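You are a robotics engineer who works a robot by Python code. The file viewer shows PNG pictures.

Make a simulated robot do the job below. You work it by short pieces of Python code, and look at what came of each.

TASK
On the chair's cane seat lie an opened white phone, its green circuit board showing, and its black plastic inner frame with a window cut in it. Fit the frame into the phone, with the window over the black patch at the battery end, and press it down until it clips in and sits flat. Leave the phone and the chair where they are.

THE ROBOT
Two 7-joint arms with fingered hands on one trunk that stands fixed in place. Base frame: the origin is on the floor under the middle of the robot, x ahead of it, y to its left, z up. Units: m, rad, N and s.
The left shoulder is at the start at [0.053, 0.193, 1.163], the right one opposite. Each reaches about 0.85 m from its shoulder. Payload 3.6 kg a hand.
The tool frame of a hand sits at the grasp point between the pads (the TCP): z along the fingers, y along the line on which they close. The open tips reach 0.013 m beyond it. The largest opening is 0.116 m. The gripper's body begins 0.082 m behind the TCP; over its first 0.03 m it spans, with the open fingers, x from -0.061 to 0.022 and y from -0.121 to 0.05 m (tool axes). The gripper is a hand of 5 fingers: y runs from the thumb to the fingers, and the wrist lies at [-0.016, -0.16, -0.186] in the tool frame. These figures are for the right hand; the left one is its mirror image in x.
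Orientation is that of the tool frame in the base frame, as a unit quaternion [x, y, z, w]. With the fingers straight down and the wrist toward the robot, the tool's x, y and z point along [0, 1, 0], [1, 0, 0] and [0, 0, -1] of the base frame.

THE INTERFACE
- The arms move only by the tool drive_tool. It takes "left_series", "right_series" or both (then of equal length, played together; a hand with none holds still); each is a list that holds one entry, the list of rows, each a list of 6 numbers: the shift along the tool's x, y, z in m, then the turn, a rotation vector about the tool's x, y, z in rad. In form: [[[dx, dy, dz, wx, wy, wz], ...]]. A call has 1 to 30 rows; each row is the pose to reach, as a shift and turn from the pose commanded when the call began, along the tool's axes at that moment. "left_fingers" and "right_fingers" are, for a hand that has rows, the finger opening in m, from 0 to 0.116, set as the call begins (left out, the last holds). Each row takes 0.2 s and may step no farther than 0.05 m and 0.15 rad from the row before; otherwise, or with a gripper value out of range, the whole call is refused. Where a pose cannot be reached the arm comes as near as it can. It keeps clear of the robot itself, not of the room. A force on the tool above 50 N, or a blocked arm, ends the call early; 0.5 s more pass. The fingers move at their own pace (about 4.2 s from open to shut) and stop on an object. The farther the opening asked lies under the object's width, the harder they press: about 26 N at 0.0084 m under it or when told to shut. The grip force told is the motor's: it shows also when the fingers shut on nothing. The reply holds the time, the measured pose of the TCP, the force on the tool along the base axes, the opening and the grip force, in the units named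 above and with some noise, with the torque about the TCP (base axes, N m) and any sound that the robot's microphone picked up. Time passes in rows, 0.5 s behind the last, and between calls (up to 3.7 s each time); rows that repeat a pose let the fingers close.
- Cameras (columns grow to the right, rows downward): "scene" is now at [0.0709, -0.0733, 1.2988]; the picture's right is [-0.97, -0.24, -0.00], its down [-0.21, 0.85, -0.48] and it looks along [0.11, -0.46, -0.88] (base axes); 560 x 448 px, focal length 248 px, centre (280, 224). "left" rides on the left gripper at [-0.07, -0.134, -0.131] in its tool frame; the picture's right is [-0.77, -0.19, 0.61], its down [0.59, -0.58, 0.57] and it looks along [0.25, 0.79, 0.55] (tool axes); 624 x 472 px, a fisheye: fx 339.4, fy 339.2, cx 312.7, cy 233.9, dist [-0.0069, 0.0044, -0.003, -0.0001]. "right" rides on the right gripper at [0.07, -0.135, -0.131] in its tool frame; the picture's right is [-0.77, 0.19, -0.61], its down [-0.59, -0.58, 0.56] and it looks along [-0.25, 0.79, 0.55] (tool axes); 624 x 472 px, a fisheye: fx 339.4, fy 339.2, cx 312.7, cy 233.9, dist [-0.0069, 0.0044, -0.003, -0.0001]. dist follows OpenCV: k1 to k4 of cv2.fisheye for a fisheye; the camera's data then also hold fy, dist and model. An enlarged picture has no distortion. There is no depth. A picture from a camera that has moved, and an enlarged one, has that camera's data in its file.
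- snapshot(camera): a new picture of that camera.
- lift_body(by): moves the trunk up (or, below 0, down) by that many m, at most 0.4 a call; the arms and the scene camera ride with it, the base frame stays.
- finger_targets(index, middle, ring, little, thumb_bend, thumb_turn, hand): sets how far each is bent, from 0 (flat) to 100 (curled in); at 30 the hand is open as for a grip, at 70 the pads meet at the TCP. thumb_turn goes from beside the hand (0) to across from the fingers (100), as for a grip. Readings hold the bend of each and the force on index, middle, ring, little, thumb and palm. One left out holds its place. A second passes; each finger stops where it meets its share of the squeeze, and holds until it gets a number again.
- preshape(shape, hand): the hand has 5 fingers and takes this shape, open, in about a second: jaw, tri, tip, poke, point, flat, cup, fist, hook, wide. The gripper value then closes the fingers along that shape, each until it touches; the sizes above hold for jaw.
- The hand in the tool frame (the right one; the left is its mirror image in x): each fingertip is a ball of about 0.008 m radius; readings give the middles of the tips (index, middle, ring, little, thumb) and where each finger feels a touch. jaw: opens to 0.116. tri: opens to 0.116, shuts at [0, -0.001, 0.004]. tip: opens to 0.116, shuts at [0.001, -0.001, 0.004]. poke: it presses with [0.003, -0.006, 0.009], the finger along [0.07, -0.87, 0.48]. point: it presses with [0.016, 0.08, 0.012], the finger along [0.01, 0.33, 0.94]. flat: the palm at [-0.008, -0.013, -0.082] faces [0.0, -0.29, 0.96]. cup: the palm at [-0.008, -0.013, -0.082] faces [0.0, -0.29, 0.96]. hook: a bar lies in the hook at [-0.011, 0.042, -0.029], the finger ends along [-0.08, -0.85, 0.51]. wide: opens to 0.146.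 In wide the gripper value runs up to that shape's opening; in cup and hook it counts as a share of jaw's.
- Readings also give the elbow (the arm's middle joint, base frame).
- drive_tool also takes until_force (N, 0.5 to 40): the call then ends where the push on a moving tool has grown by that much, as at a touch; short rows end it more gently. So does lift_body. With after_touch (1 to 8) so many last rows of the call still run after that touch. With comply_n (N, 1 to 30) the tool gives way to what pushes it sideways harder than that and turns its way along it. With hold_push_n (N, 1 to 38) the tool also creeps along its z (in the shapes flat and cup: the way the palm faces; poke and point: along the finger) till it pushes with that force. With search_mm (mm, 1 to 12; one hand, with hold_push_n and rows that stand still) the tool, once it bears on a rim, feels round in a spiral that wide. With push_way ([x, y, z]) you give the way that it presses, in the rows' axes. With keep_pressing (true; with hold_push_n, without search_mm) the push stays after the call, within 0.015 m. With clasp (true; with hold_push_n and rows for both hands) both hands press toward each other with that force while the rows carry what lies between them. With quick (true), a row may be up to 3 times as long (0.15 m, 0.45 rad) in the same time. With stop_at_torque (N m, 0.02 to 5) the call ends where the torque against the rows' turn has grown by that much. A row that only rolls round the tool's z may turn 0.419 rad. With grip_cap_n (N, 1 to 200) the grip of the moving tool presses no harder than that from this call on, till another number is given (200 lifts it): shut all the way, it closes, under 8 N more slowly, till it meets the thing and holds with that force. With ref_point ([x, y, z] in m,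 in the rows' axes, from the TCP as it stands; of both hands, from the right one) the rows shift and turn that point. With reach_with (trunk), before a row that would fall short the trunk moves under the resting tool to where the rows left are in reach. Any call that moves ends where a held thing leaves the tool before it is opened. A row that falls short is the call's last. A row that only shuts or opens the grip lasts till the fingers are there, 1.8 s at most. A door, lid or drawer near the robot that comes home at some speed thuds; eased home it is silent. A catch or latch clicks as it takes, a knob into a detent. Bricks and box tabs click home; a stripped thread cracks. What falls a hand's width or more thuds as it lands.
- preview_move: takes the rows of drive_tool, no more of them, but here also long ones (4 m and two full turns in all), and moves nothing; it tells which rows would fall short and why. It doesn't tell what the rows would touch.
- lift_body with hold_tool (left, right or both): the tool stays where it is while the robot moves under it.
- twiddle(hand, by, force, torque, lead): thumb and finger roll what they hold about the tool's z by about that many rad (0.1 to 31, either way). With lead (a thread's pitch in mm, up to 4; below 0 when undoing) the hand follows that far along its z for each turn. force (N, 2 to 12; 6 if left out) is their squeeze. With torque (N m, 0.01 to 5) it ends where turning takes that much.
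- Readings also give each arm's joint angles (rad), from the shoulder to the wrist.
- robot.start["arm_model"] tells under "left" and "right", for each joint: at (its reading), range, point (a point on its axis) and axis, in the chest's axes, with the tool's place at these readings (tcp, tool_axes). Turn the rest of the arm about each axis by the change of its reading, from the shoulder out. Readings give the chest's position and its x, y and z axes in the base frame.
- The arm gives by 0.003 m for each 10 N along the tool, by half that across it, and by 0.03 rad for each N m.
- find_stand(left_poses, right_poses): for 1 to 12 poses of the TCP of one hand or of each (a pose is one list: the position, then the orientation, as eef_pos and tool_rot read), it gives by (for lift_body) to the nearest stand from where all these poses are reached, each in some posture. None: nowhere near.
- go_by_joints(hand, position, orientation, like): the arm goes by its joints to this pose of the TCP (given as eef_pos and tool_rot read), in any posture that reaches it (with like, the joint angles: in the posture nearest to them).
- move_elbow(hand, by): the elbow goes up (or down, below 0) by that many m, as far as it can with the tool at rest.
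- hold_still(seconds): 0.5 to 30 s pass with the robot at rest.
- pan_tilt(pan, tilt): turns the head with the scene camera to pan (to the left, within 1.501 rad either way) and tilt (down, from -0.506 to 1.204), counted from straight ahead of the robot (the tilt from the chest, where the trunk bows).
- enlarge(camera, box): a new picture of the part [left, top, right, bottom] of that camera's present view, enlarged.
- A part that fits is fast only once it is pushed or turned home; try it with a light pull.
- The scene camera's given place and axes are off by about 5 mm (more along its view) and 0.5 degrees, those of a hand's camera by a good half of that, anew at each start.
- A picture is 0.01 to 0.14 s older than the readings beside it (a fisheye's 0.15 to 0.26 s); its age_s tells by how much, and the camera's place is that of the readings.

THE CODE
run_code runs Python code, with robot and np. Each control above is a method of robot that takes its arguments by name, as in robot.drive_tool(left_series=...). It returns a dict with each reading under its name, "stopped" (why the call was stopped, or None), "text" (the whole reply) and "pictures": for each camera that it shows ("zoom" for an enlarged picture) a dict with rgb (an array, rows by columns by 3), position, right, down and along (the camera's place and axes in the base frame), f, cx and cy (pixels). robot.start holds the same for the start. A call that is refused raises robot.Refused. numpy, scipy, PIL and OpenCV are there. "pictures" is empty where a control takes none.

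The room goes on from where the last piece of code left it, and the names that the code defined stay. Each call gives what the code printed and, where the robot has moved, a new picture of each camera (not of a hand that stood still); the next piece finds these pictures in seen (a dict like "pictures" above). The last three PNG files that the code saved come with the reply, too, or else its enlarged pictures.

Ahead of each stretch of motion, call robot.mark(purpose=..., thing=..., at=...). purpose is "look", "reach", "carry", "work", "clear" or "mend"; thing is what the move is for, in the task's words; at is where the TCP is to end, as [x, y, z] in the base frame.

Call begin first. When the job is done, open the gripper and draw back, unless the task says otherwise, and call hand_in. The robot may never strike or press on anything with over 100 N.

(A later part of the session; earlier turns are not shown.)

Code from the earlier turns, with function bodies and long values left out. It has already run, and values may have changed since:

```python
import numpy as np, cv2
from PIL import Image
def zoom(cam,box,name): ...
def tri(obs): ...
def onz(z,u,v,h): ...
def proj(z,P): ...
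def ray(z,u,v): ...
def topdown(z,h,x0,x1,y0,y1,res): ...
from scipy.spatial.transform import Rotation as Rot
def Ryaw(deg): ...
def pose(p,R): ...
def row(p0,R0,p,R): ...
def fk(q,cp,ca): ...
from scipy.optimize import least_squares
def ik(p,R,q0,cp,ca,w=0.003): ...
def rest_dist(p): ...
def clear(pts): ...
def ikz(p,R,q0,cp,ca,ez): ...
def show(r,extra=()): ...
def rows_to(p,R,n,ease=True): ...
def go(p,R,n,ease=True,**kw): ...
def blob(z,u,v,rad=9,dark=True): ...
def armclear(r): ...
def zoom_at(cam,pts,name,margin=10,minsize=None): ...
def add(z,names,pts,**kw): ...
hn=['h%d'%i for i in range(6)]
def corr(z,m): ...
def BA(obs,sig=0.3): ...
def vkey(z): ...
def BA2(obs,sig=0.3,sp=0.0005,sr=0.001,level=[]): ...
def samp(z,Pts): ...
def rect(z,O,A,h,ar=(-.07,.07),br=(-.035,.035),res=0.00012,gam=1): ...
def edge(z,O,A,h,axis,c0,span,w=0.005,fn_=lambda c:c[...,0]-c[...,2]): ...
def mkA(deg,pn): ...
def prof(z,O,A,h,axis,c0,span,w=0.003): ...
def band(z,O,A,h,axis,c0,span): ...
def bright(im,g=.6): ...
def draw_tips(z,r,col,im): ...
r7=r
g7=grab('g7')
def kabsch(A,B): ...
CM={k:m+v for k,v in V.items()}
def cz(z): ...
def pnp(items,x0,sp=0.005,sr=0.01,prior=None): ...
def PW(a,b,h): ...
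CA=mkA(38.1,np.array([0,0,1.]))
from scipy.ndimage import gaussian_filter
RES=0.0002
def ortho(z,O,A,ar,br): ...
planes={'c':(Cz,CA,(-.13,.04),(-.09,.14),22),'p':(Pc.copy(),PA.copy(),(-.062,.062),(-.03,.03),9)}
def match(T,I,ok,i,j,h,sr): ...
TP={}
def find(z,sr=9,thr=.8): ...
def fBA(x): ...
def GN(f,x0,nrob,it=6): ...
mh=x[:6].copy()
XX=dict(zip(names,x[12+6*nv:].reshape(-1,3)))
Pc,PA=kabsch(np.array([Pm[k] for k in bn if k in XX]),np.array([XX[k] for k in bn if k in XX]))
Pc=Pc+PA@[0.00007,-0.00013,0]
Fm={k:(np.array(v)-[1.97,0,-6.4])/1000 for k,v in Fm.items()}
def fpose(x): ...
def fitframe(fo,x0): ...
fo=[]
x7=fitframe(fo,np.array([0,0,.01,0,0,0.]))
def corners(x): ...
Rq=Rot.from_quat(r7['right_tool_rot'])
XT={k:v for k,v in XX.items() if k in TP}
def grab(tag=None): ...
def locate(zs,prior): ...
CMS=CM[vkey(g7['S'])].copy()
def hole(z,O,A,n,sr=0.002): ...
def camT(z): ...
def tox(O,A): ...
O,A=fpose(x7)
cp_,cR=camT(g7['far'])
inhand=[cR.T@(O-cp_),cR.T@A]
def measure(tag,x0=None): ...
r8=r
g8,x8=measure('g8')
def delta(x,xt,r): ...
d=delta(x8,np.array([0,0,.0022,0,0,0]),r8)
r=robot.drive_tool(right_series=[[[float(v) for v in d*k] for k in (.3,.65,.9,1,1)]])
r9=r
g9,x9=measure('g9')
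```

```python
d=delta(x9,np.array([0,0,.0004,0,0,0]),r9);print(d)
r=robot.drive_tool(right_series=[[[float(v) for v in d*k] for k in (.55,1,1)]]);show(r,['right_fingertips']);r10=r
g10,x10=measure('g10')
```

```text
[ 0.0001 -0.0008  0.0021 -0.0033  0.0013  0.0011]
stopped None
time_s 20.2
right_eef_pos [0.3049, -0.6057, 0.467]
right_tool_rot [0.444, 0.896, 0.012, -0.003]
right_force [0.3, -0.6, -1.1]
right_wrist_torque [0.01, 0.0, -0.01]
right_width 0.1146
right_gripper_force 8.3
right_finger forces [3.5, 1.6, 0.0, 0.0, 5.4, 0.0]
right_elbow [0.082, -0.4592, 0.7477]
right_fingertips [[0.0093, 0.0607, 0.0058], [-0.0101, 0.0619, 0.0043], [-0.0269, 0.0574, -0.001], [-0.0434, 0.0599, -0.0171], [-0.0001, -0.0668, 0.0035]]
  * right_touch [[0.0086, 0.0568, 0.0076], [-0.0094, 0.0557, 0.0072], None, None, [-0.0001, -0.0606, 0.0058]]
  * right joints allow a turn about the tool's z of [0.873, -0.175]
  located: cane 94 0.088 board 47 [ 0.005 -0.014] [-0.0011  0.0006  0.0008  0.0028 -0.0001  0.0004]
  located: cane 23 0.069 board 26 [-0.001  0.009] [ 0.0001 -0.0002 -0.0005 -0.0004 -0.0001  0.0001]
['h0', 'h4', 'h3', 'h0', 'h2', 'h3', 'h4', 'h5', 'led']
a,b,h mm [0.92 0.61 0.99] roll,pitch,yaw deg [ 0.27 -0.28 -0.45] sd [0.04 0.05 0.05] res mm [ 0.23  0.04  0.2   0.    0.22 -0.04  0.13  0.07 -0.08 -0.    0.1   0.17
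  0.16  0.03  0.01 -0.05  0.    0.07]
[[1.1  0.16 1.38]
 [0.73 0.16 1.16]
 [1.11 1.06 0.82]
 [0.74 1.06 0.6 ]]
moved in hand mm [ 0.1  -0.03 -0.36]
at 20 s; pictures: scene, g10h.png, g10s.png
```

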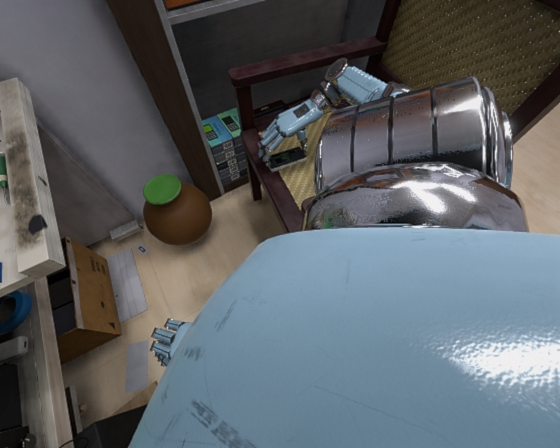

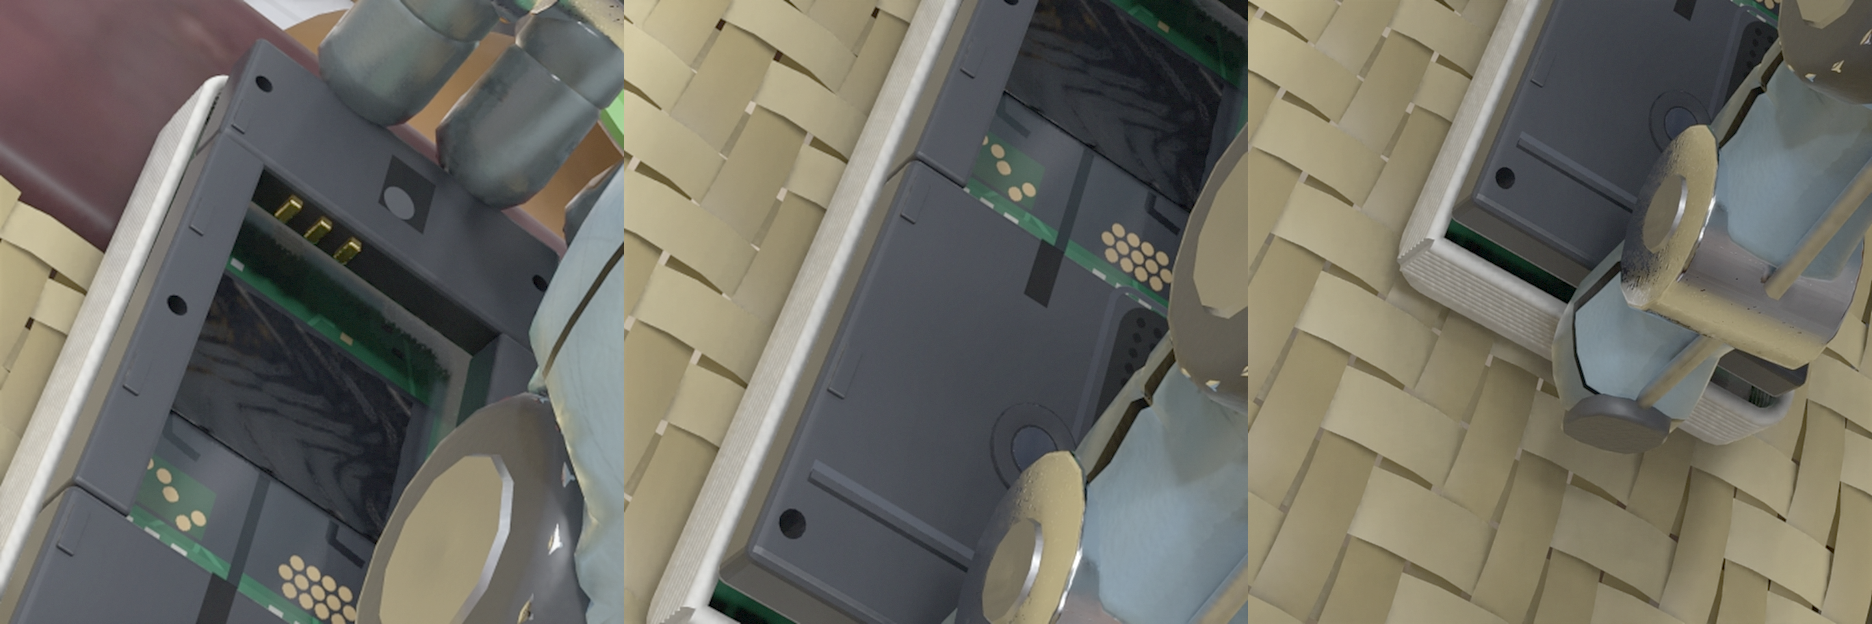

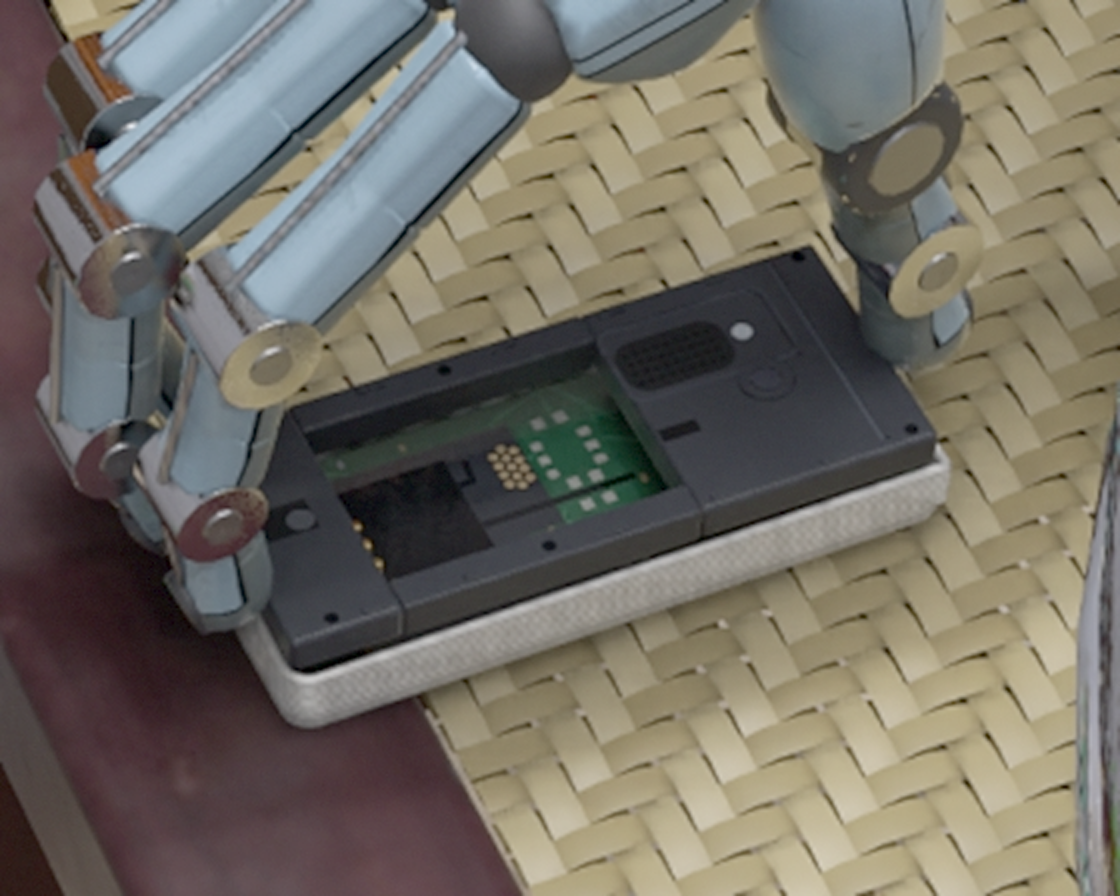

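```python
for rr_ in (r7,r8,r9,r10): print(rr_['right_joint angles'],rr_['chest position'],rr_['right_eef_pos'],rr_['right_tool_rot'])
def jac(r):
    q=np.array(r['right_joint angles']);cp=np.array(r['chest position']);ca=r['chest axes'];t,Rt,_=fk(q,cp,ca);J=[]
    for i in range(7):
        t2,R2,_=fk(q+1e-5*np.eye(7)[i],cp,ca);J.append(np.r_[Rt.T@(t2-t),Rot.from_matrix(Rt.T@R2).as_rotvec()]/1e-5)
    return np.array(J).T
J=jac(r10);print(J,np.linalg.svd(J)[1],np.linalg.svd(J)[2][-1])
d9=delta(x8,np.array([0,0,.0022,0,0,0]),r8);d10=delta(x9,np.array([0,0,.0004,0,0,0]),r9)
for dc,xa,xb,ra,rb in [(d9,x8,x9,r8,r9),(d10,x9,x10,r9,r10)]:
    dq=np.array(rb['right_joint angles'])-ra['right_joint angles']
    print('cmd',dc,'\nseen',delta(xa,xb,ra),'\njoints',J@dq,'\ndq',dq,'\npinv',np.linalg.pinv(J)@dc)
```

```text
[-0.094, 0.981, 0.689, 0.827, 1.96, -1.496, -1.869] [0.1252, -0.0056, 0.9063] [0.3045, -0.6067, 0.4747] [0.437, 0.9, -0.003, 0.001]
[-0.096, 0.981, 0.689, 0.829, 1.96, -1.496, -1.869] [0.1251, -0.0055, 0.9063] [0.3044, -0.6067, 0.4748] [0.437, 0.9, -0.003, 0.001]
[-0.066, 0.977, 0.679, 0.782, 1.958, -1.51, -1.883] [0.1252, -0.0055, 0.9063] [0.3056, -0.604, 0.4681] [0.441, 0.897, 0.007, -0.003]
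[-0.059, 0.974, 0.679, 0.766, 1.962, -1.513, -1.888] [0.1252, -0.0056, 0.9063] [0.3049, -0.6057, 0.467] [0.444, 0.896, 0.012, -0.003]
[[-0.2473 -0.3476 -0.2465 -0.0495 -0.0741 -0.2315  0.0314]
 [ 0.4867 -0.0324  0.0061  0.2647  0.1811 -0.0467  0.0109]
 [-0.0915 -0.3642 -0.2497 -0.128  -0.1491  0.0602 -0.0121]
 [-0.8314  0.5551 -0.4982 -0.1698 -0.9485  0.3119  0.0001]
 [-0.4762 -0.6871 -0.7259 -0.4546 -0.1654 -0.6358  0.7431]
 [-0.2864 -0.4688  0.4741 -0.8744  0.2701  0.7061  0.6691]] [1.8387 1.5718 1.3365 0.3902 0.316  0.0662] [ 0.203  -0.2148  0.5785  0.0132 -0.6998 -0.2736  0.115 ]
cmd [ 0.0017  0.0013  0.007  -0.0211  0.0147  0.0085] 
seen [ 0.0015  0.0021  0.0068 -0.0178  0.0134  0.0074] 
joints [ 0.0017  0.0024  0.0068 -0.0167  0.0159  0.0098] 
dq [ 0.03  -0.004 -0.01  -0.047 -0.002 -0.014 -0.014] 
pinv [ 0.0343 -0.0011 -0.0123 -0.0624  0.0025 -0.0201 -0.026 ]
cmd [ 0.0001 -0.0008  0.0021 -0.0033  0.0013  0.0011] 
seen [ 0.0007  0.0001  0.0015 -0.0083  0.006   0.0088] 
joints [ 0.0003  0.0001  0.0018 -0.0095  0.0035  0.009 ] 
dq [ 0.007 -0.003  0.    -0.016  0.004 -0.003 -0.005] 
pinv [ 0.0091  0.0009 -0.0033 -0.0197 -0.0005 -0.0053 -0.0115]
at 20 s; pictures: none, as the robot has not moved
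```

```python
d=delta(x10,np.array([0,0,.0006,0,0,0]),r10);print(d,np.linalg.pinv(J)@d)
r=robot.drive_tool(right_series=[[[float(v) for v in d*k] for k in (.5,1,1)]]);show(r,['right_joint angles']);r11=r
g11,x11=measure('g11');print('seen',delta(x10,x11,r10))
```

```text
[-0.0006 -0.0008  0.0004  0.005  -0.0047 -0.0077] [ 0.0024  0.0034 -0.0027 -0.0046 -0.0036 -0.0015 -0.0092]
stopped None
time_s 20.9
right_eef_pos [0.3042, -0.6043, 0.4671]
right_tool_rot [0.44, 0.898, 0.01, -0.001]
right_force [0.5, 0.0, 0.9]
right_wrist_torque [0.03, -0.01, 0.02]
right_width 0.1142
right_gripper_force 7.9
right_finger forces [3.6, 1.8, 0.0, 0.0, 5.7, 0.0]
right_elbow [0.0828, -0.4616, 0.7487]
right_joint angles [-0.061, 0.974, 0.679, 0.77, 1.96, -1.513, -1.897]
  * right_touch [[0.0079, 0.055, 0.0067], [-0.01, 0.0561, 0.0067], None, None, [0.0001, -0.0608, 0.0063]]
  * right joints allow a turn about the tool's z of [0.873, -0.175]
  located: cane 89 0.075 board 61 [ 0.007 -0.003] [-0.0007  0.0003 -0.0003  0.0023 -0.0003 -0.0007]
  located: cane 27 0.08 board 26 [0.    0.009] [-0.     -0.0002 -0.0002 -0.0003  0.     -0.0001]
['h0', 'h4', 'h3', 'h0', 'h2', 'h3', 'h4', 'h5', 'led']
a,b,h mm [-0.32  0.94  0.65] roll,pitch,yaw deg [ 1.2  -0.03 -0.1 ] sd [0.03 0.04 0.05] res mm [ 0.08  0.03  0.05  0.01  0.04 -0.04  0.06  0.04 -0.08 -0.04  0.06  0.15
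  0.1  -0.01 -0.01 -0.01  0.01  0.1 ]
[[-0.27  0.83  1.17]
 [-0.36  0.84  0.18]
 [-0.27  1.04  1.11]
 [-0.36  1.05  0.12]]
moved in hand mm [-0.32  0.3  -0.1 ]
seen [ 0.0001 -0.0012  0.0004  0.0046  0.0162 -0.0058]
at 21 s; pictures: scene, g11h.png, g11s.png
```

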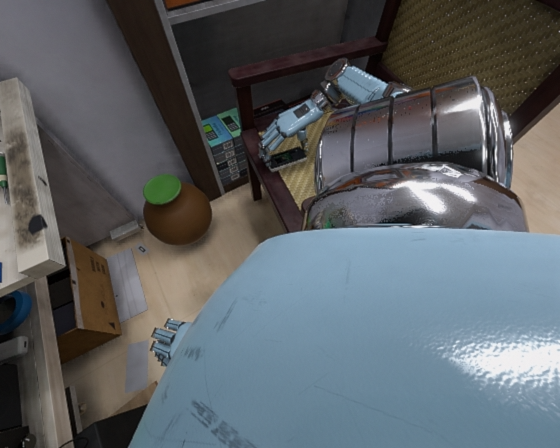

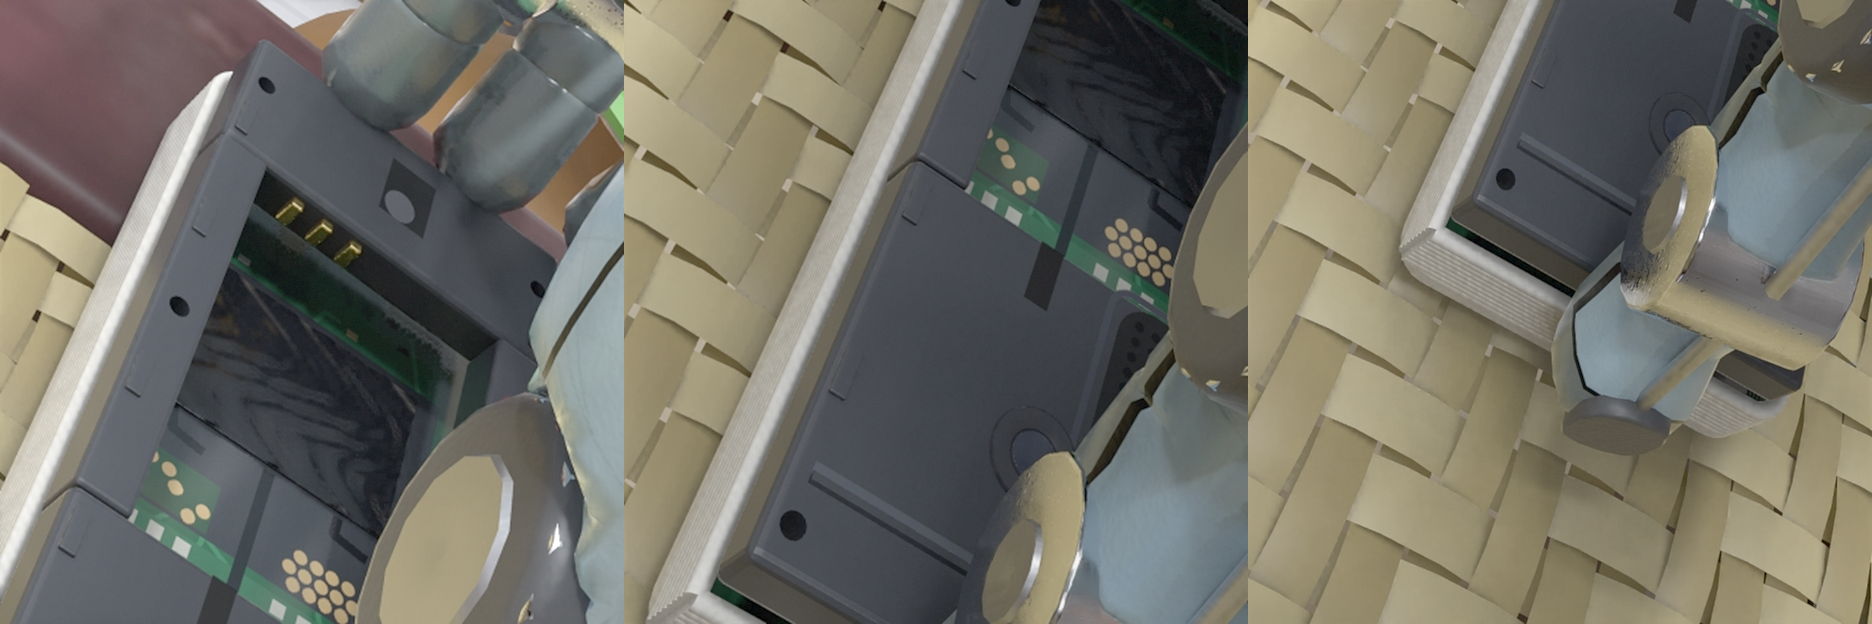

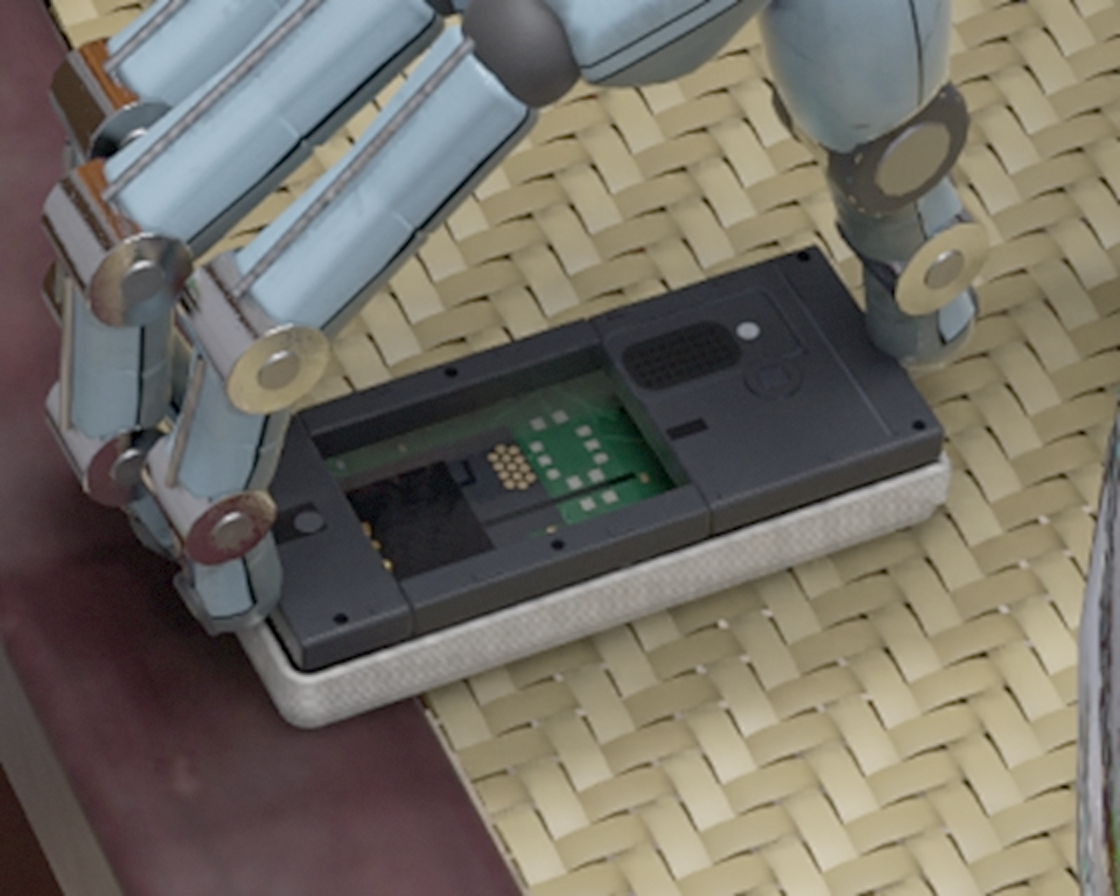

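```python
xt=x11.copy();xt[:3]=[-0.0001,-0.0001,-0.0002];xt[5]=0
d=delta(x11,xt,r11);print(d,np.linalg.pinv(J)@d)
r=robot.drive_tool(right_series=[[[float(v) for v in d*k] for k in (.35,.7,1,1)]]);show(r,['right_joint angles','right_fingertips']);r12=r
g12,x12=measure('g12');print('seen',delta(x11,x12,r11))
```

```text
[-0.001   0.0002  0.0008  0.      0.     -0.0018] [ 0.009   0.0038 -0.0043 -0.0141 -0.0021 -0.0036 -0.007 ]
stopped None
time_s 21.8
right_eef_pos [0.3048, -0.6068, 0.4653]
right_tool_rot [0.44, 0.898, 0.01, -0.001]
right_force [0.0, -0.3, -1.1]
right_wrist_torque [0.04, -0.01, -0.01]
right_width 0.1141
right_gripper_force 8.7
right_finger forces [3.4, 1.8, 0.0, 0.1, 5.5, 0.1]
right_elbow [0.0878, -0.4616, 0.7505]
right_joint angles [-0.047, 0.983, 0.674, 0.742, 1.957, -1.522, -1.909]
right_fingertips [[0.0079, 0.0614, 0.0051], [-0.0101, 0.0604, 0.0047], [-0.0269, 0.0574, -0.001], [-0.0434, 0.0599, -0.0171], [-0.0001, -0.067, 0.0031]]
  * right_touch [[0.0083, 0.0561, 0.0084], [-0.0099, 0.0561, 0.0068], None, None, [-0.0004, -0.0602, 0.0069]]
  * right joints allow a turn about the tool's z of [0.873, -0.175]
  located: cane 94 0.147 board 67 [-0.038 -0.054] [-0.0006 -0.0013  0.0017 -0.0008  0.0012 -0.0031]
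  located: cane 17 0.208 board 27 [0.01  0.027] [-0.0002  0.004   0.0006  0.0045  0.0014 -0.0035]
['h0', 'h4', 'h3', 'h0', 'h2', 'h3', 'h4', 'h5', 'led']
a,b,h mm [-1.09 -0.49 -0.35] roll,pitch,yaw deg [ 0.52  0.52 -0.12] sd [0.03 0.04 0.04] res mm [ 0.1  -0.01  0.19 -0.04  0.5   0.04 -0.03  0.15  0.   -0.02  0.13  0.06
  0.04  0.06 -0.   -0.01  0.05  0.05]
[[-1.04 -0.61 -0.67]
 [-1.14 -0.61 -1.1 ]
 [-1.03 -0.38  0.39]
 [-1.13 -0.38 -0.04]]
moved in hand mm [ 0.17 -0.04 -0.31]
seen [-0.0013 -0.0006  0.001   0.0097 -0.0119  0.0002]
at 22 s; pictures: scene, g12h.png, g12s.png
```

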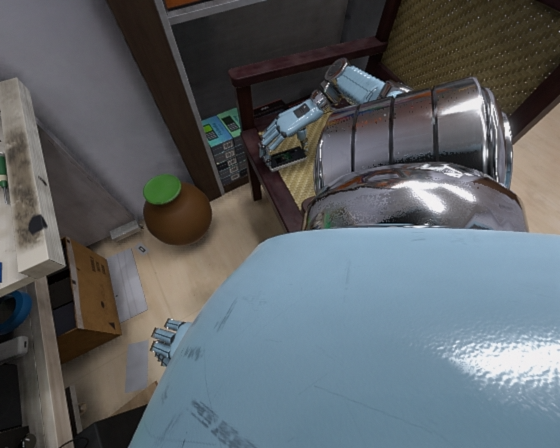

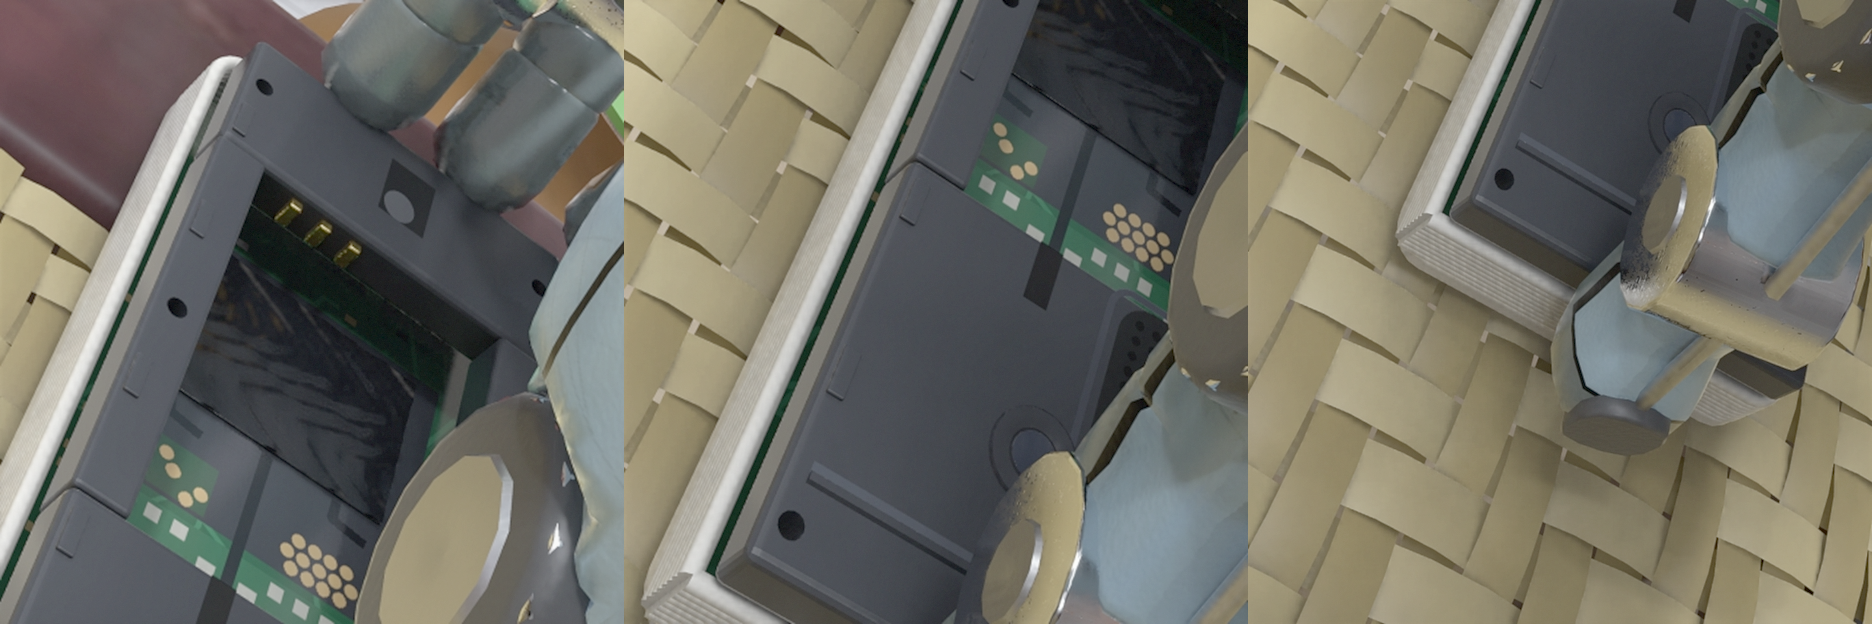

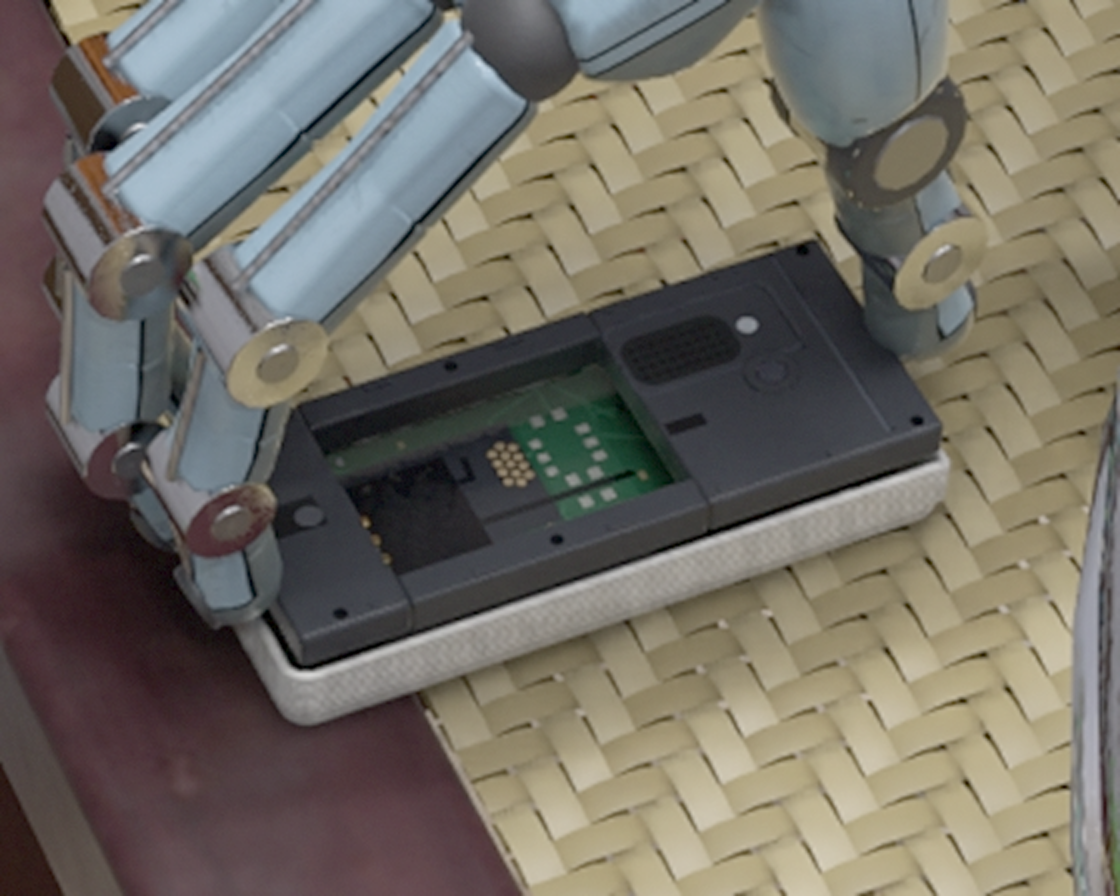

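```python
Pc0,PA0=Pc.copy(),PA.copy();pl0=planes['p'];PH=np.zeros(3)
def setphone(ph):
    global Pc,PA,PH
    PH=np.array(ph);Rz=Rot.from_euler('z',ph[2]).as_matrix();t=CA@[ph[0],ph[1],0]
    T=lambda P:(np.asarray(P)-Pc0)@Rz.T+Pc0+t
    Pc=T(Pc0);PA=Rz@PA0;planes['p']=(T(pl0[0]),Rz@pl0[1])+pl0[2:]
    return T
def locate2(g):
    zs_=list(g.values());kh,ks=vkey(g['far']),vkey(g['S']);CM[kh]=mh.copy();CM[ks]=CMS.copy()
    for sr in (11,5,4):
        items=[]
        for z in zs_:
            o=[k for k in find(z,sr=sr) if k[1] in XT]
            for pl in 'cp':
                oo=[k for k in o if k[1][0]==pl]
                if oo: items.append((z,pl,np.array([XT[k[1]] for k in oo]),np.array([k[2:] for k in oo])))
        def f(x,parts=False):
            T=setphone(x[12:]);res=[((proj(corr(z,x[:6] if vkey(z)==kh else x[6:12]),Pw if pl=='c' else T(Pw))-uv)*(np.linalg.norm(Pw-z['position'],axis=1)/z['f']/(.00012 if pl=='c' else .00007))[:,None]).ravel() for z,pl,Pw,uv in items]
            if parts: return res
            return np.r_[np.concatenate(res),(x[:6]-mh)/([.0007]*3+[.002]*3),(x[6:12]-CMS)/([.0003]*3+[.0005]*3)]
        so=least_squares(f,np.r_[CM[kh],CM[ks],PH],x_scale=.001,loss='soft_l1');CM[kh]=so.x[:6];CM[ks]=so.x[6:12];setphone(so.x[12:])
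    print('  phone moved mm',(PH[:2]*1000).round(2),'deg',np.degrees(PH[2]).round(2),[(i[1],len(e)//2,float(np.median(abs(e)).round(2))) for i,e in zip(items,f(so.x,True))])
def measure(tag,x0=None,g=None):
    g=grab(tag) if g is None else g;locate2(g)
    cp_,cR=camT(g['far'])
    x=tox(cp_+cR@inhand[0],cR@inhand[1]) if x0 is None else x0
    O,A=fpose(x);fo=[]
    for k,ns in [('far',['h0','h1','h4']),('mid',['h3']),('near',['h3']),('S',hn+['led'])]:
        for n in ns:
            uv=hole(g[k],O,A,n)
            if uv is not None: fo.append((g[k],n,*uv))
    print([o[1] for o in fo]);x=fitframe(fo,x);print(corners(x))
    O,A=fpose(x);print('moved in hand mm',((cR.T@(O-cp_)-inhand[0])*1000).round(2));inhand[:]=[cR.T@(O-cp_),cR.T@A]
    return g,x
for g,x in [(g10,x10),(g11,x11),(g12,x12)]: _,x12=measure(None,x,g)
```

```text
phone moved mm [ 0. -0.] deg -0.02 [('p', 9, 0.21), ('c', 1, 2.48), ('p', 16, 0.41), ('c', 1, 0.34), ('c', 44, 0.68), ('p', 16, 0.5), ('c', 19, 0.94), ('p', 4, 0.17), ('c', 23, 0.34), ('p', 2, 0.24), ('c', 22, 0.62), ('p', 5, 0.37)]
['h0', 'h4', 'h3', 'h3', 'h0', 'h2', 'h3', 'h4', 'h5', 'led']
a,b,h mm [0.9  0.62 0.99] roll,pitch,yaw deg [ 0.14 -0.32 -0.45] sd [0.04 0.05 0.05] res mm [ 0.23  0.02  0.16  0.01  0.09  0.01  0.04 -0.05  0.09  0.08 -0.05  0.01
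  0.11  0.26  0.14  0.07  0.01 -0.09  0.02  0.09]
[[1.08 0.17 1.37]
 [0.71 0.17 1.26]
 [1.09 1.07 0.72]
 [0.72 1.07 0.61]]
moved in hand mm [ 0.15 -0.28  0.38]
  phone moved mm [-0.06  0.  ] deg 0.02 [('p', 14, 0.3), ('c', 1, 2.68), ('p', 20, 0.38), ('c', 40, 0.53), ('p', 20, 0.59), ('c', 19, 1.0), ('p', 6, 0.28), ('c', 22, 0.33), ('p', 2, 0.97), ('c', 25, 0.61)]
['h0', 'h4', 'h3', 'h3', 'h0', 'h2', 'h3', 'h4', 'h5', 'led']
a,b,h mm [-0.25  0.94  0.63] roll,pitch,yaw deg [ 1.16 -0.03 -0.11] sd [0.03 0.04 0.04] res mm [ 0.09  0.02  0.06  0.02  0.04  0.01  0.01 -0.05  0.06  0.04 -0.07 -0.03
  0.07  0.15  0.11  0.   -0.01 -0.01  0.02  0.1 ]
[[-0.21  0.82  1.14]
 [-0.3   0.83  0.18]
 [-0.21  1.05  1.08]
 [-0.3   1.06  0.12]]
moved in hand mm [-0.3   0.32 -0.07]
  phone moved mm [-0.08 -0.51] deg -0.17 [('p', 17, 0.1), ('c', 1, 2.46), ('p', 21, 0.53), ('c', 44, 0.7), ('p', 21, 0.49), ('c', 21, 0.81), ('p', 6, 0.27), ('c', 22, 0.34), ('p', 1, 0.55), ('c', 18, 0.52)]
['h0', 'h4', 'h3', 'h3', 'h0', 'h2', 'h3', 'h4', 'h5', 'led']
a,b,h mm [-1.01 -0.39 -0.24] roll,pitch,yaw deg [-0.08  0.13 -0.04] sd [0.04 0.05 0.05] res mm [ 0.27 -0.01  0.22 -0.01  0.15  0.05  0.09 -0.03  0.01  0.49  0.01  0.
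  0.11  0.52  0.07  0.43  0.   -0.05  0.06  0.18]
[[-0.99 -0.42 -0.41]
 [-1.02 -0.42 -0.34]
 [-0.99 -0.35 -0.15]
 [-1.02 -0.35 -0.08]]
moved in hand mm [ 0.34 -0.09 -0.36]
at 22 s; pictures: none, as the robot has not moved
```

```python
z=g12['S'];print(CM[vkey(z)]-CMS,z['position'],z['along'],g11['S']['position'],g11['S']['along'],z['age_s'],g12['far']['age_s'])
for sr in (11,5,4):
    o=find(z,sr=sr);print(sr,sum(k[1][0]=='p' for k in o),sum(k[1][0]=='p' and k[1] in XT for k in o))
O,A,ar,br,h=planes['p'];I,ok,Pts=ortho(cz(z),O,A,ar,br)
for n,(p_,i,j,T,Pw) in TP.items():
    if p_=='p':
        mm=match(T,I,ok,i,j,h,6)
        if mm and mm[0]>.85: print(n,round(mm[0],2),round(mm[1]*1000,2),round(mm[2]*1000,2),end=' | ')
```

```text
[ 0.      0.     -0.0001  0.      0.     -0.    ] [ 0.1931 -0.0715  1.0271] [ 0.1131 -0.4622 -0.8795] [ 0.1931 -0.0715  1.0271] [ 0.1131 -0.4622 -0.8795] 0.057 0.162
11 27 27
5 27 27
4 1 1
p43_408 0.95 -0.77 -0.04 | p64_291 0.96 -0.74 -0.28 | p65_271 0.96 -0.78 -0.31 | p78_332 0.97 -0.79 -0.29 | p83_342 0.98 -0.77 -0.23 | p84_323 0.98 -0.81 -0.25 | p87_259 0.98 -0.75 -0.27 | p87_304 0.99 -0.77 -0.24 | p89_332 0.93 -0.79 -0.21 | p95_323 0.97 -0.81 -0.25 | p95_342 0.97 -0.77 -0.22 | p100_332 0.92 -0.79 -0.23 | p104_259 0.97 -0.74 -0.29 | p104_304 0.99 -0.77 -0.25 | p105_323 0.96 -0.81 -0.29 | p105_342 0.97 -0.76 -0.22 | p111_332 0.93 -0.77 -0.24 | p116_323 0.97 -0.78 -0.23 | p116_342 0.97 -0.76 -0.15 | p121_259 0.97 -0.75 -0.3 | p121_304 0.99 -0.78 -0.24 | p121_332 0.98 -0.75 -0.2 | p137_271 0.98 -0.75 -0.28 | p137_292 0.99 -0.77 -0.24 | p155_235 0.9 -0.61 -0.36 | p163_271 0.98 -0.79 -0.31 | p163_292 0.99 -0.75 -0.27 |
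at 22 s; pictures: none, as the robot has not moved
```

```python
def find(z,sr=9,thr=.8):
    out=[];c=cz(z);Tp=setphone(PH)
    for pl,(O,A,ar,br,h) in planes.items():
        I,ok,Pts=ortho(c,O,A,ar,br);cl=A.T@(c['position']-O)
        for n,(p_,i,j,T,Pw) in TP.items():
            if p_!=pl or n not in XT: continue
            q=A.T@((XT[n] if pl=='c' else Tp(XT[n]))-O);q=cl+(q-cl)*cl[2]/(cl[2]-q[2])
            j=int(round((q[0]-ar[0])/RES));i=int(round((q[1]-br[0])/RES))
            mm=match(T,I,ok,i,j,h,sr if pl=='c' else min(sr,6))
            if mm and mm[0]>(thr if pl=='c' else .88): out.append((z,n,*proj(c,Pts[i,j]+A@[mm[1],mm[2],0])))
    return out
_,x12=measure(None,x12,g12)
```

```text
phone moved mm [-0.06 -0.37] deg -0.04 [('p', 18, 0.15), ('c', 2, 2.72), ('p', 21, 0.59), ('c', 48, 0.84), ('p', 22, 0.38), ('c', 24, 1.07), ('p', 6, 0.19), ('c', 22, 0.33), ('p', 1, 0.64), ('c', 19, 1.12), ('p', 27, 0.33)]
['h0', 'h4', 'h3', 'h3', 'h0', 'h2', 'h3', 'h4', 'h5', 'led']
a,b,h mm [-1.09 -0.51 -0.34] roll,pitch,yaw deg [ 0.29  0.12 -0.15] sd [0.04 0.05 0.06] res mm [ 0.21  0.01  0.17 -0.02  0.13  0.04  0.08 -0.03  0.02  0.21 -0.02  0.01
  0.11  0.32  0.07  0.18  0.01 -0.09  0.05  0.11]
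[[-1.02 -0.66 -0.34]
 [-1.15 -0.66 -0.58]
 [-1.02 -0.35 -0.11]
 [-1.15 -0.35 -0.35]]
moved in hand mm [-0.13  0.04 -0.03]
at 22 s; pictures: none, as the robot has not moved
```

```python
robot.mark(purpose='carry',thing='black inner frame',at=[0.3055,-0.606,0.464])
rows=[[0.0001,0.0006,0,0,0,0],[0.0002,0.0012,0.0002,0,0,0],[0.0002,0.0012,0.0007,0,0,0],[0.0002,0.0012,0.0012,0,0,0],[0.0002,0.0012,0.0012,0,0,0]]
r=robot.drive_tool(right_series=[rows]);show(r,['right_joint angles','right_fingertips']);r13=r
g13,x13=measure('g13')
```

```text
stopped None
time_s 22.9
right_eef_pos [0.307, -0.6069, 0.4651]
right_tool_rot [0.44, 0.898, 0.01, -0.001]
right_force [0.6, -0.7, 0.2]
right_wrist_torque [-0.06, 0.0, -0.03]
right_width 0.1141
right_gripper_force 8.0
right_finger forces [3.4, 1.8, 0.1, 0.0, 5.5, 0.0]
right_elbow [0.088, -0.4603, 0.749]
right_joint angles [-0.045, 0.983, 0.672, 0.744, 1.955, -1.518, -1.906]
right_fingertips [[0.0079, 0.0614, 0.0051], [-0.0101, 0.0604, 0.0047], [-0.0269, 0.0574, -0.001], [-0.0434, 0.0599, -0.0171], [-0.0001, -0.067, 0.0031]]
  * right_touch [[0.0079, 0.0555, 0.0071], [-0.0096, 0.0558, 0.0069], None, None, [-0.0001, -0.0605, 0.007]]
  * right joints allow a turn about the tool's z of [0.873, -0.175]
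  phone moved mm [0.05 0.98] deg -0.04 [('p', 5, 0.28), ('c', 1, 3.79), ('p', 5, 0.33), ('c', 1, 2.66), ('c', 48, 0.77), ('p', 5, 0.77), ('c', 23, 0.9), ('c', 22, 0.34), ('p', 26, 0.22)]
['h0', 'h4', 'h3', 'h3', 'h0']
a,b,h mm [-0.83 -3.13  3.69] roll,pitch,yaw deg [-8.15  0.62 -0.07] sd [ 0.28  2.79 18.48] res mm [-0.16  0.04 -0.06 -0.09  0.03  0.03 -0.02 -0.01 -0.06 -1.68]
[[-0.82 -3.49 -0.3 ]
 [-0.84 -3.01  6.42]
 [-0.81 -3.25  0.95]
 [-0.84 -2.77  7.67]]
moved in hand mm [ 2.44 -1.62 -2.47]
at 23 s; pictures: scene, g13h.png, g13s.png
```

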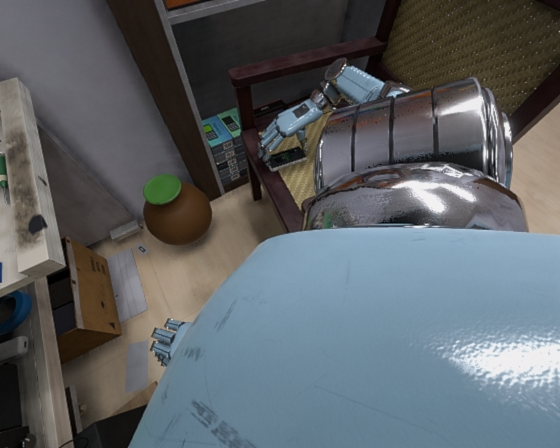

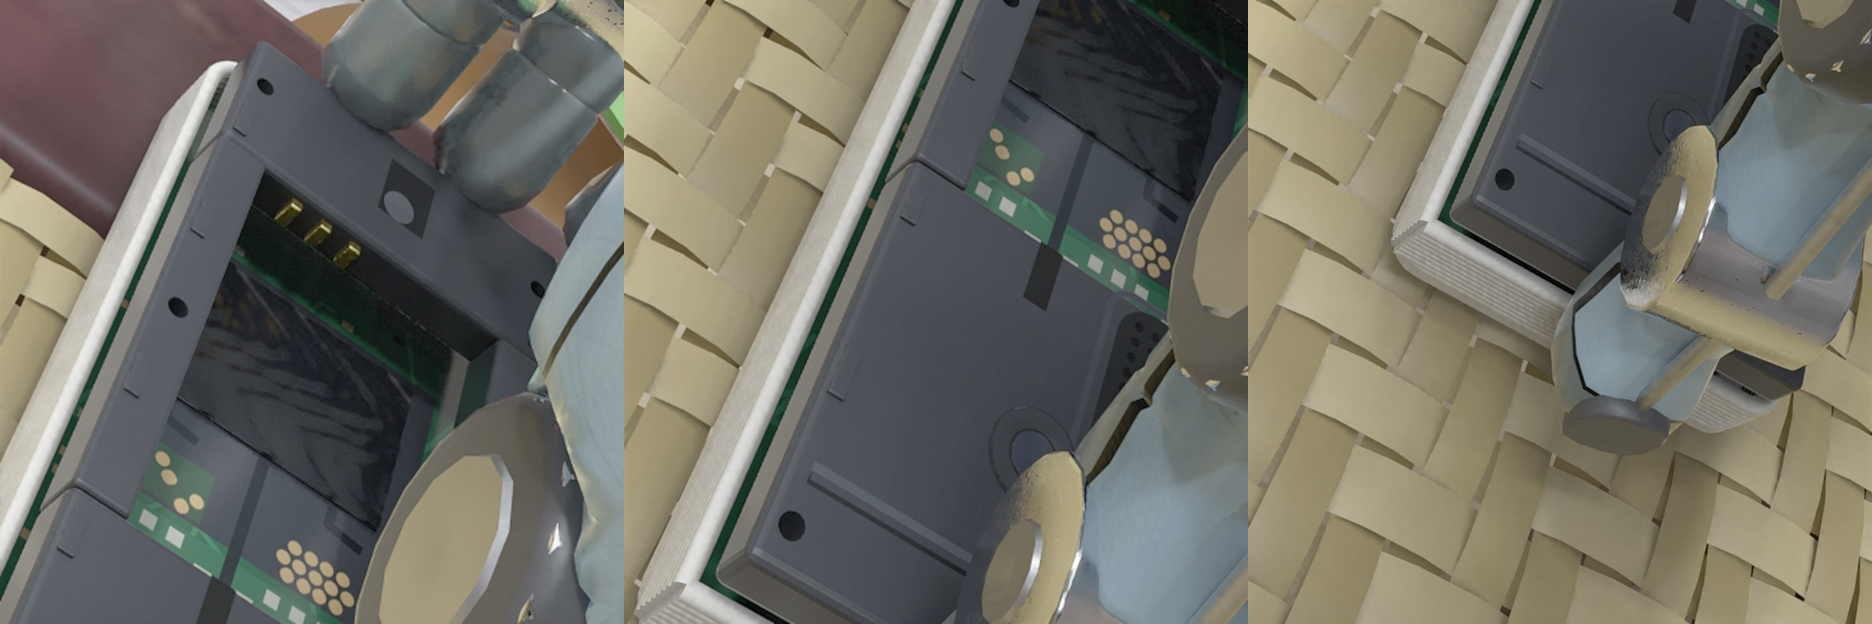

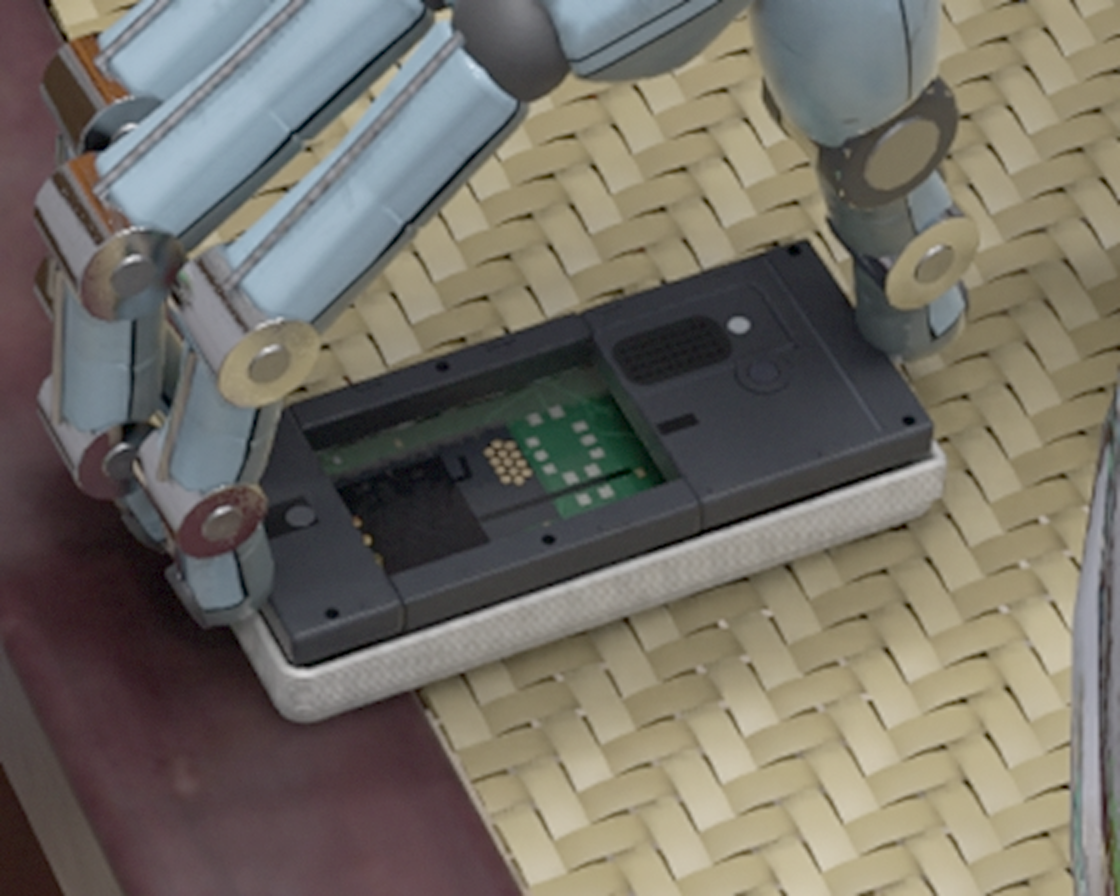

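```python
def shift(a,b,sl):
    A_=a['rgb'].astype(np.float32).mean(2)[sl];B_=b['rgb'].astype(np.float32).mean(2)[sl]
    W_=np.eye(2,3,dtype=np.float32);_,W_=cv2.findTransformECC(A_,B_,W_,cv2.MOTION_TRANSLATION,(3,100,1e-5),None,3);return W_[:,2].round(2)
for g in (g9,g10,g11,g12,g13):
    print('cane',shift(g8['S'],g['S'],np.s_[350:440,300:500]),shift(g8['S'],g['S'],np.s_[10:80,290:380]),'phone far',shift(g8['S'],g['S'],np.s_[340:375,125:200]),'near',shift(g8['S'],g['S'],np.s_[236:262,455:478]),'hex',shift(g9['S'],g['S'],np.s_[205:250,240:305]),g['S']['position'],g['S']['along'],g['S']['right'])
print(CM[vkey(g13['S'])]-CMS,CM[vkey(g13['far'])]-mh)
```

```text
cane [ 0.1 -0. ] [-0.31  1.58] phone far [0.36 0.03] near [ 0.1  -0.07] hex [-0. -0.] [ 0.1931 -0.0715  1.0271] [ 0.1131 -0.4622 -0.8795] [-0.9716 -0.2368 -0.0005]
cane [0.06 0.02] [ 8.43 12.48] phone far [0.46 0.04] near [0.34 0.14] hex [-0.03  0.02] [ 0.1932 -0.0716  1.0271] [ 0.113  -0.4622 -0.8796] [-0.9716 -0.2367 -0.0004]
Traceback (most recent call last):
  File "code41", line 6, in <module>
    print('cane',shift(g8['S'],g['S'],np.s_[350:440,300:500]),shift(g8['S'],g['S'],np.s_[10:80,290:380]),'phone far',shift(g8['S'],g['S'],np.s_[340:375,125:200]),'near',shift(g8['S'],g['S'],np.s_[236:262,455:478]),'hex',shift(g9['S'],g['S'],np.s_[205:250,240:305]),g['S']['position'],g['S']['along'],g['S']['right'])
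                                                              ~~~~~^^^^^^^^^^^^^^^^^^^^^^^^^^^^^^^^^^^^^
  File "code41", line 4, in shift
    W_=np.eye(2,3,dtype=np.float32);_,W_=cv2.findTransformECC(A_,B_,W_,cv2.MOTION_TRANSLATION,(3,100,1e-5),None,3);return W_[:,2].round(2)
                                         ~~~~~~~~~~~~~~~~~~~~^^^^^^^^^^^^^^^^^^^^^^^^^^^^^^^^^^^^^^^^^^^^^^^^^^^^^
cv2.error: OpenCV(4.12.0) /io/opencv/modules/video/src/ecc.cpp:589: error: (-7:Iterations do not converge) The algorithm stopped before its convergence. The correlation is going to be minimized. Images may be uncorrelated or non-overlapped in function 'findTransformECC'
at 23 s; pictures: none, as the robot has not moved
```

```python
def shift(a,b,x0,y0,x1,y1,sr=6):
    A_=a['rgb'].astype(np.float32).mean(2)[y0:y1,x0:x1];B_=b['rgb'].astype(np.float32).mean(2)[y0-sr:y1+sr,x0-sr:x1+sr]
    c=cv2.matchTemplate(B_,A_,cv2.TM_CCOEFF_NORMED);y,x=np.unravel_index(c[1:-1,1:-1].argmax(),(2*sr-1,)*2);y+=1;x+=1
    dx=0.5*(c[y,x-1]-c[y,x+1])/(c[y,x-1]-2*c[y,x]+c[y,x+1]);dy=0.5*(c[y-1,x]-c[y+1,x])/(c[y-1,x]-2*c[y,x]+c[y+1,x])
    return np.array([x+dx-sr,y+dy-sr]).round(2)
for g in (g9,g10,g11,g12,g13):
    print('cane',shift(g8['S'],g['S'],300,350,500,440),shift(g8['S'],g['S'],290,10,380,80),'phone far',shift(g9['S'],g['S'],130,342,200,372),'near',shift(g9['S'],g['S'],450,240,478,265),'hex',shift(g9['S'],g['S'],242,205,305,248),g['S']['position'],g['S']['along'])
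print(CM[vkey(g13['S'])]-CMS,CM[vkey(g13['far'])]-mh)
```

```text
cane [ 0.09 -0.03] [0.27 0.26] phone far [-0.  0.] near [-0.03  0.01] hex [0. 0.] [ 0.1931 -0.0715  1.0271] [ 0.1131 -0.4622 -0.8795]
cane [ 0.05 -0.01] [0.24 0.28] phone far [0.05 0.01] near [-0.03  0.04] hex [-0.03  0.01] [ 0.1932 -0.0716  1.0271] [ 0.113  -0.4622 -0.8796]
cane [ 0.08 -0.02] [0.16 0.13] phone far [-0.06  0.01] near [-0.01  0.02] hex [-0.    0.01] [ 0.1931 -0.0715  1.0271] [ 0.1131 -0.4622 -0.8795]
cane [-0.    0.02] [0.11 0.29] phone far [-1.03 -1.47] near [-0.67 -0.86] hex [-0.55 -1.3 ] [ 0.1931 -0.0715  1.0271] [ 0.1131 -0.4622 -0.8795]
cane [ 0.12 -0.05] [0.36 0.32] phone far [-2.01 -2.72] near [-1.78 -2.16] hex [-1.85 -2.4 ] [ 0.1931 -0.0715  1.0271] [ 0.1131 -0.4622 -0.8795]
[ 0.0003  0.0004 -0.     -0.0013  0.0009  0.0001] [-0.0005  0.001   0.0013  0.0016 -0.0014 -0.0006]
at 23 s; pictures: none, as the robot has not moved
```

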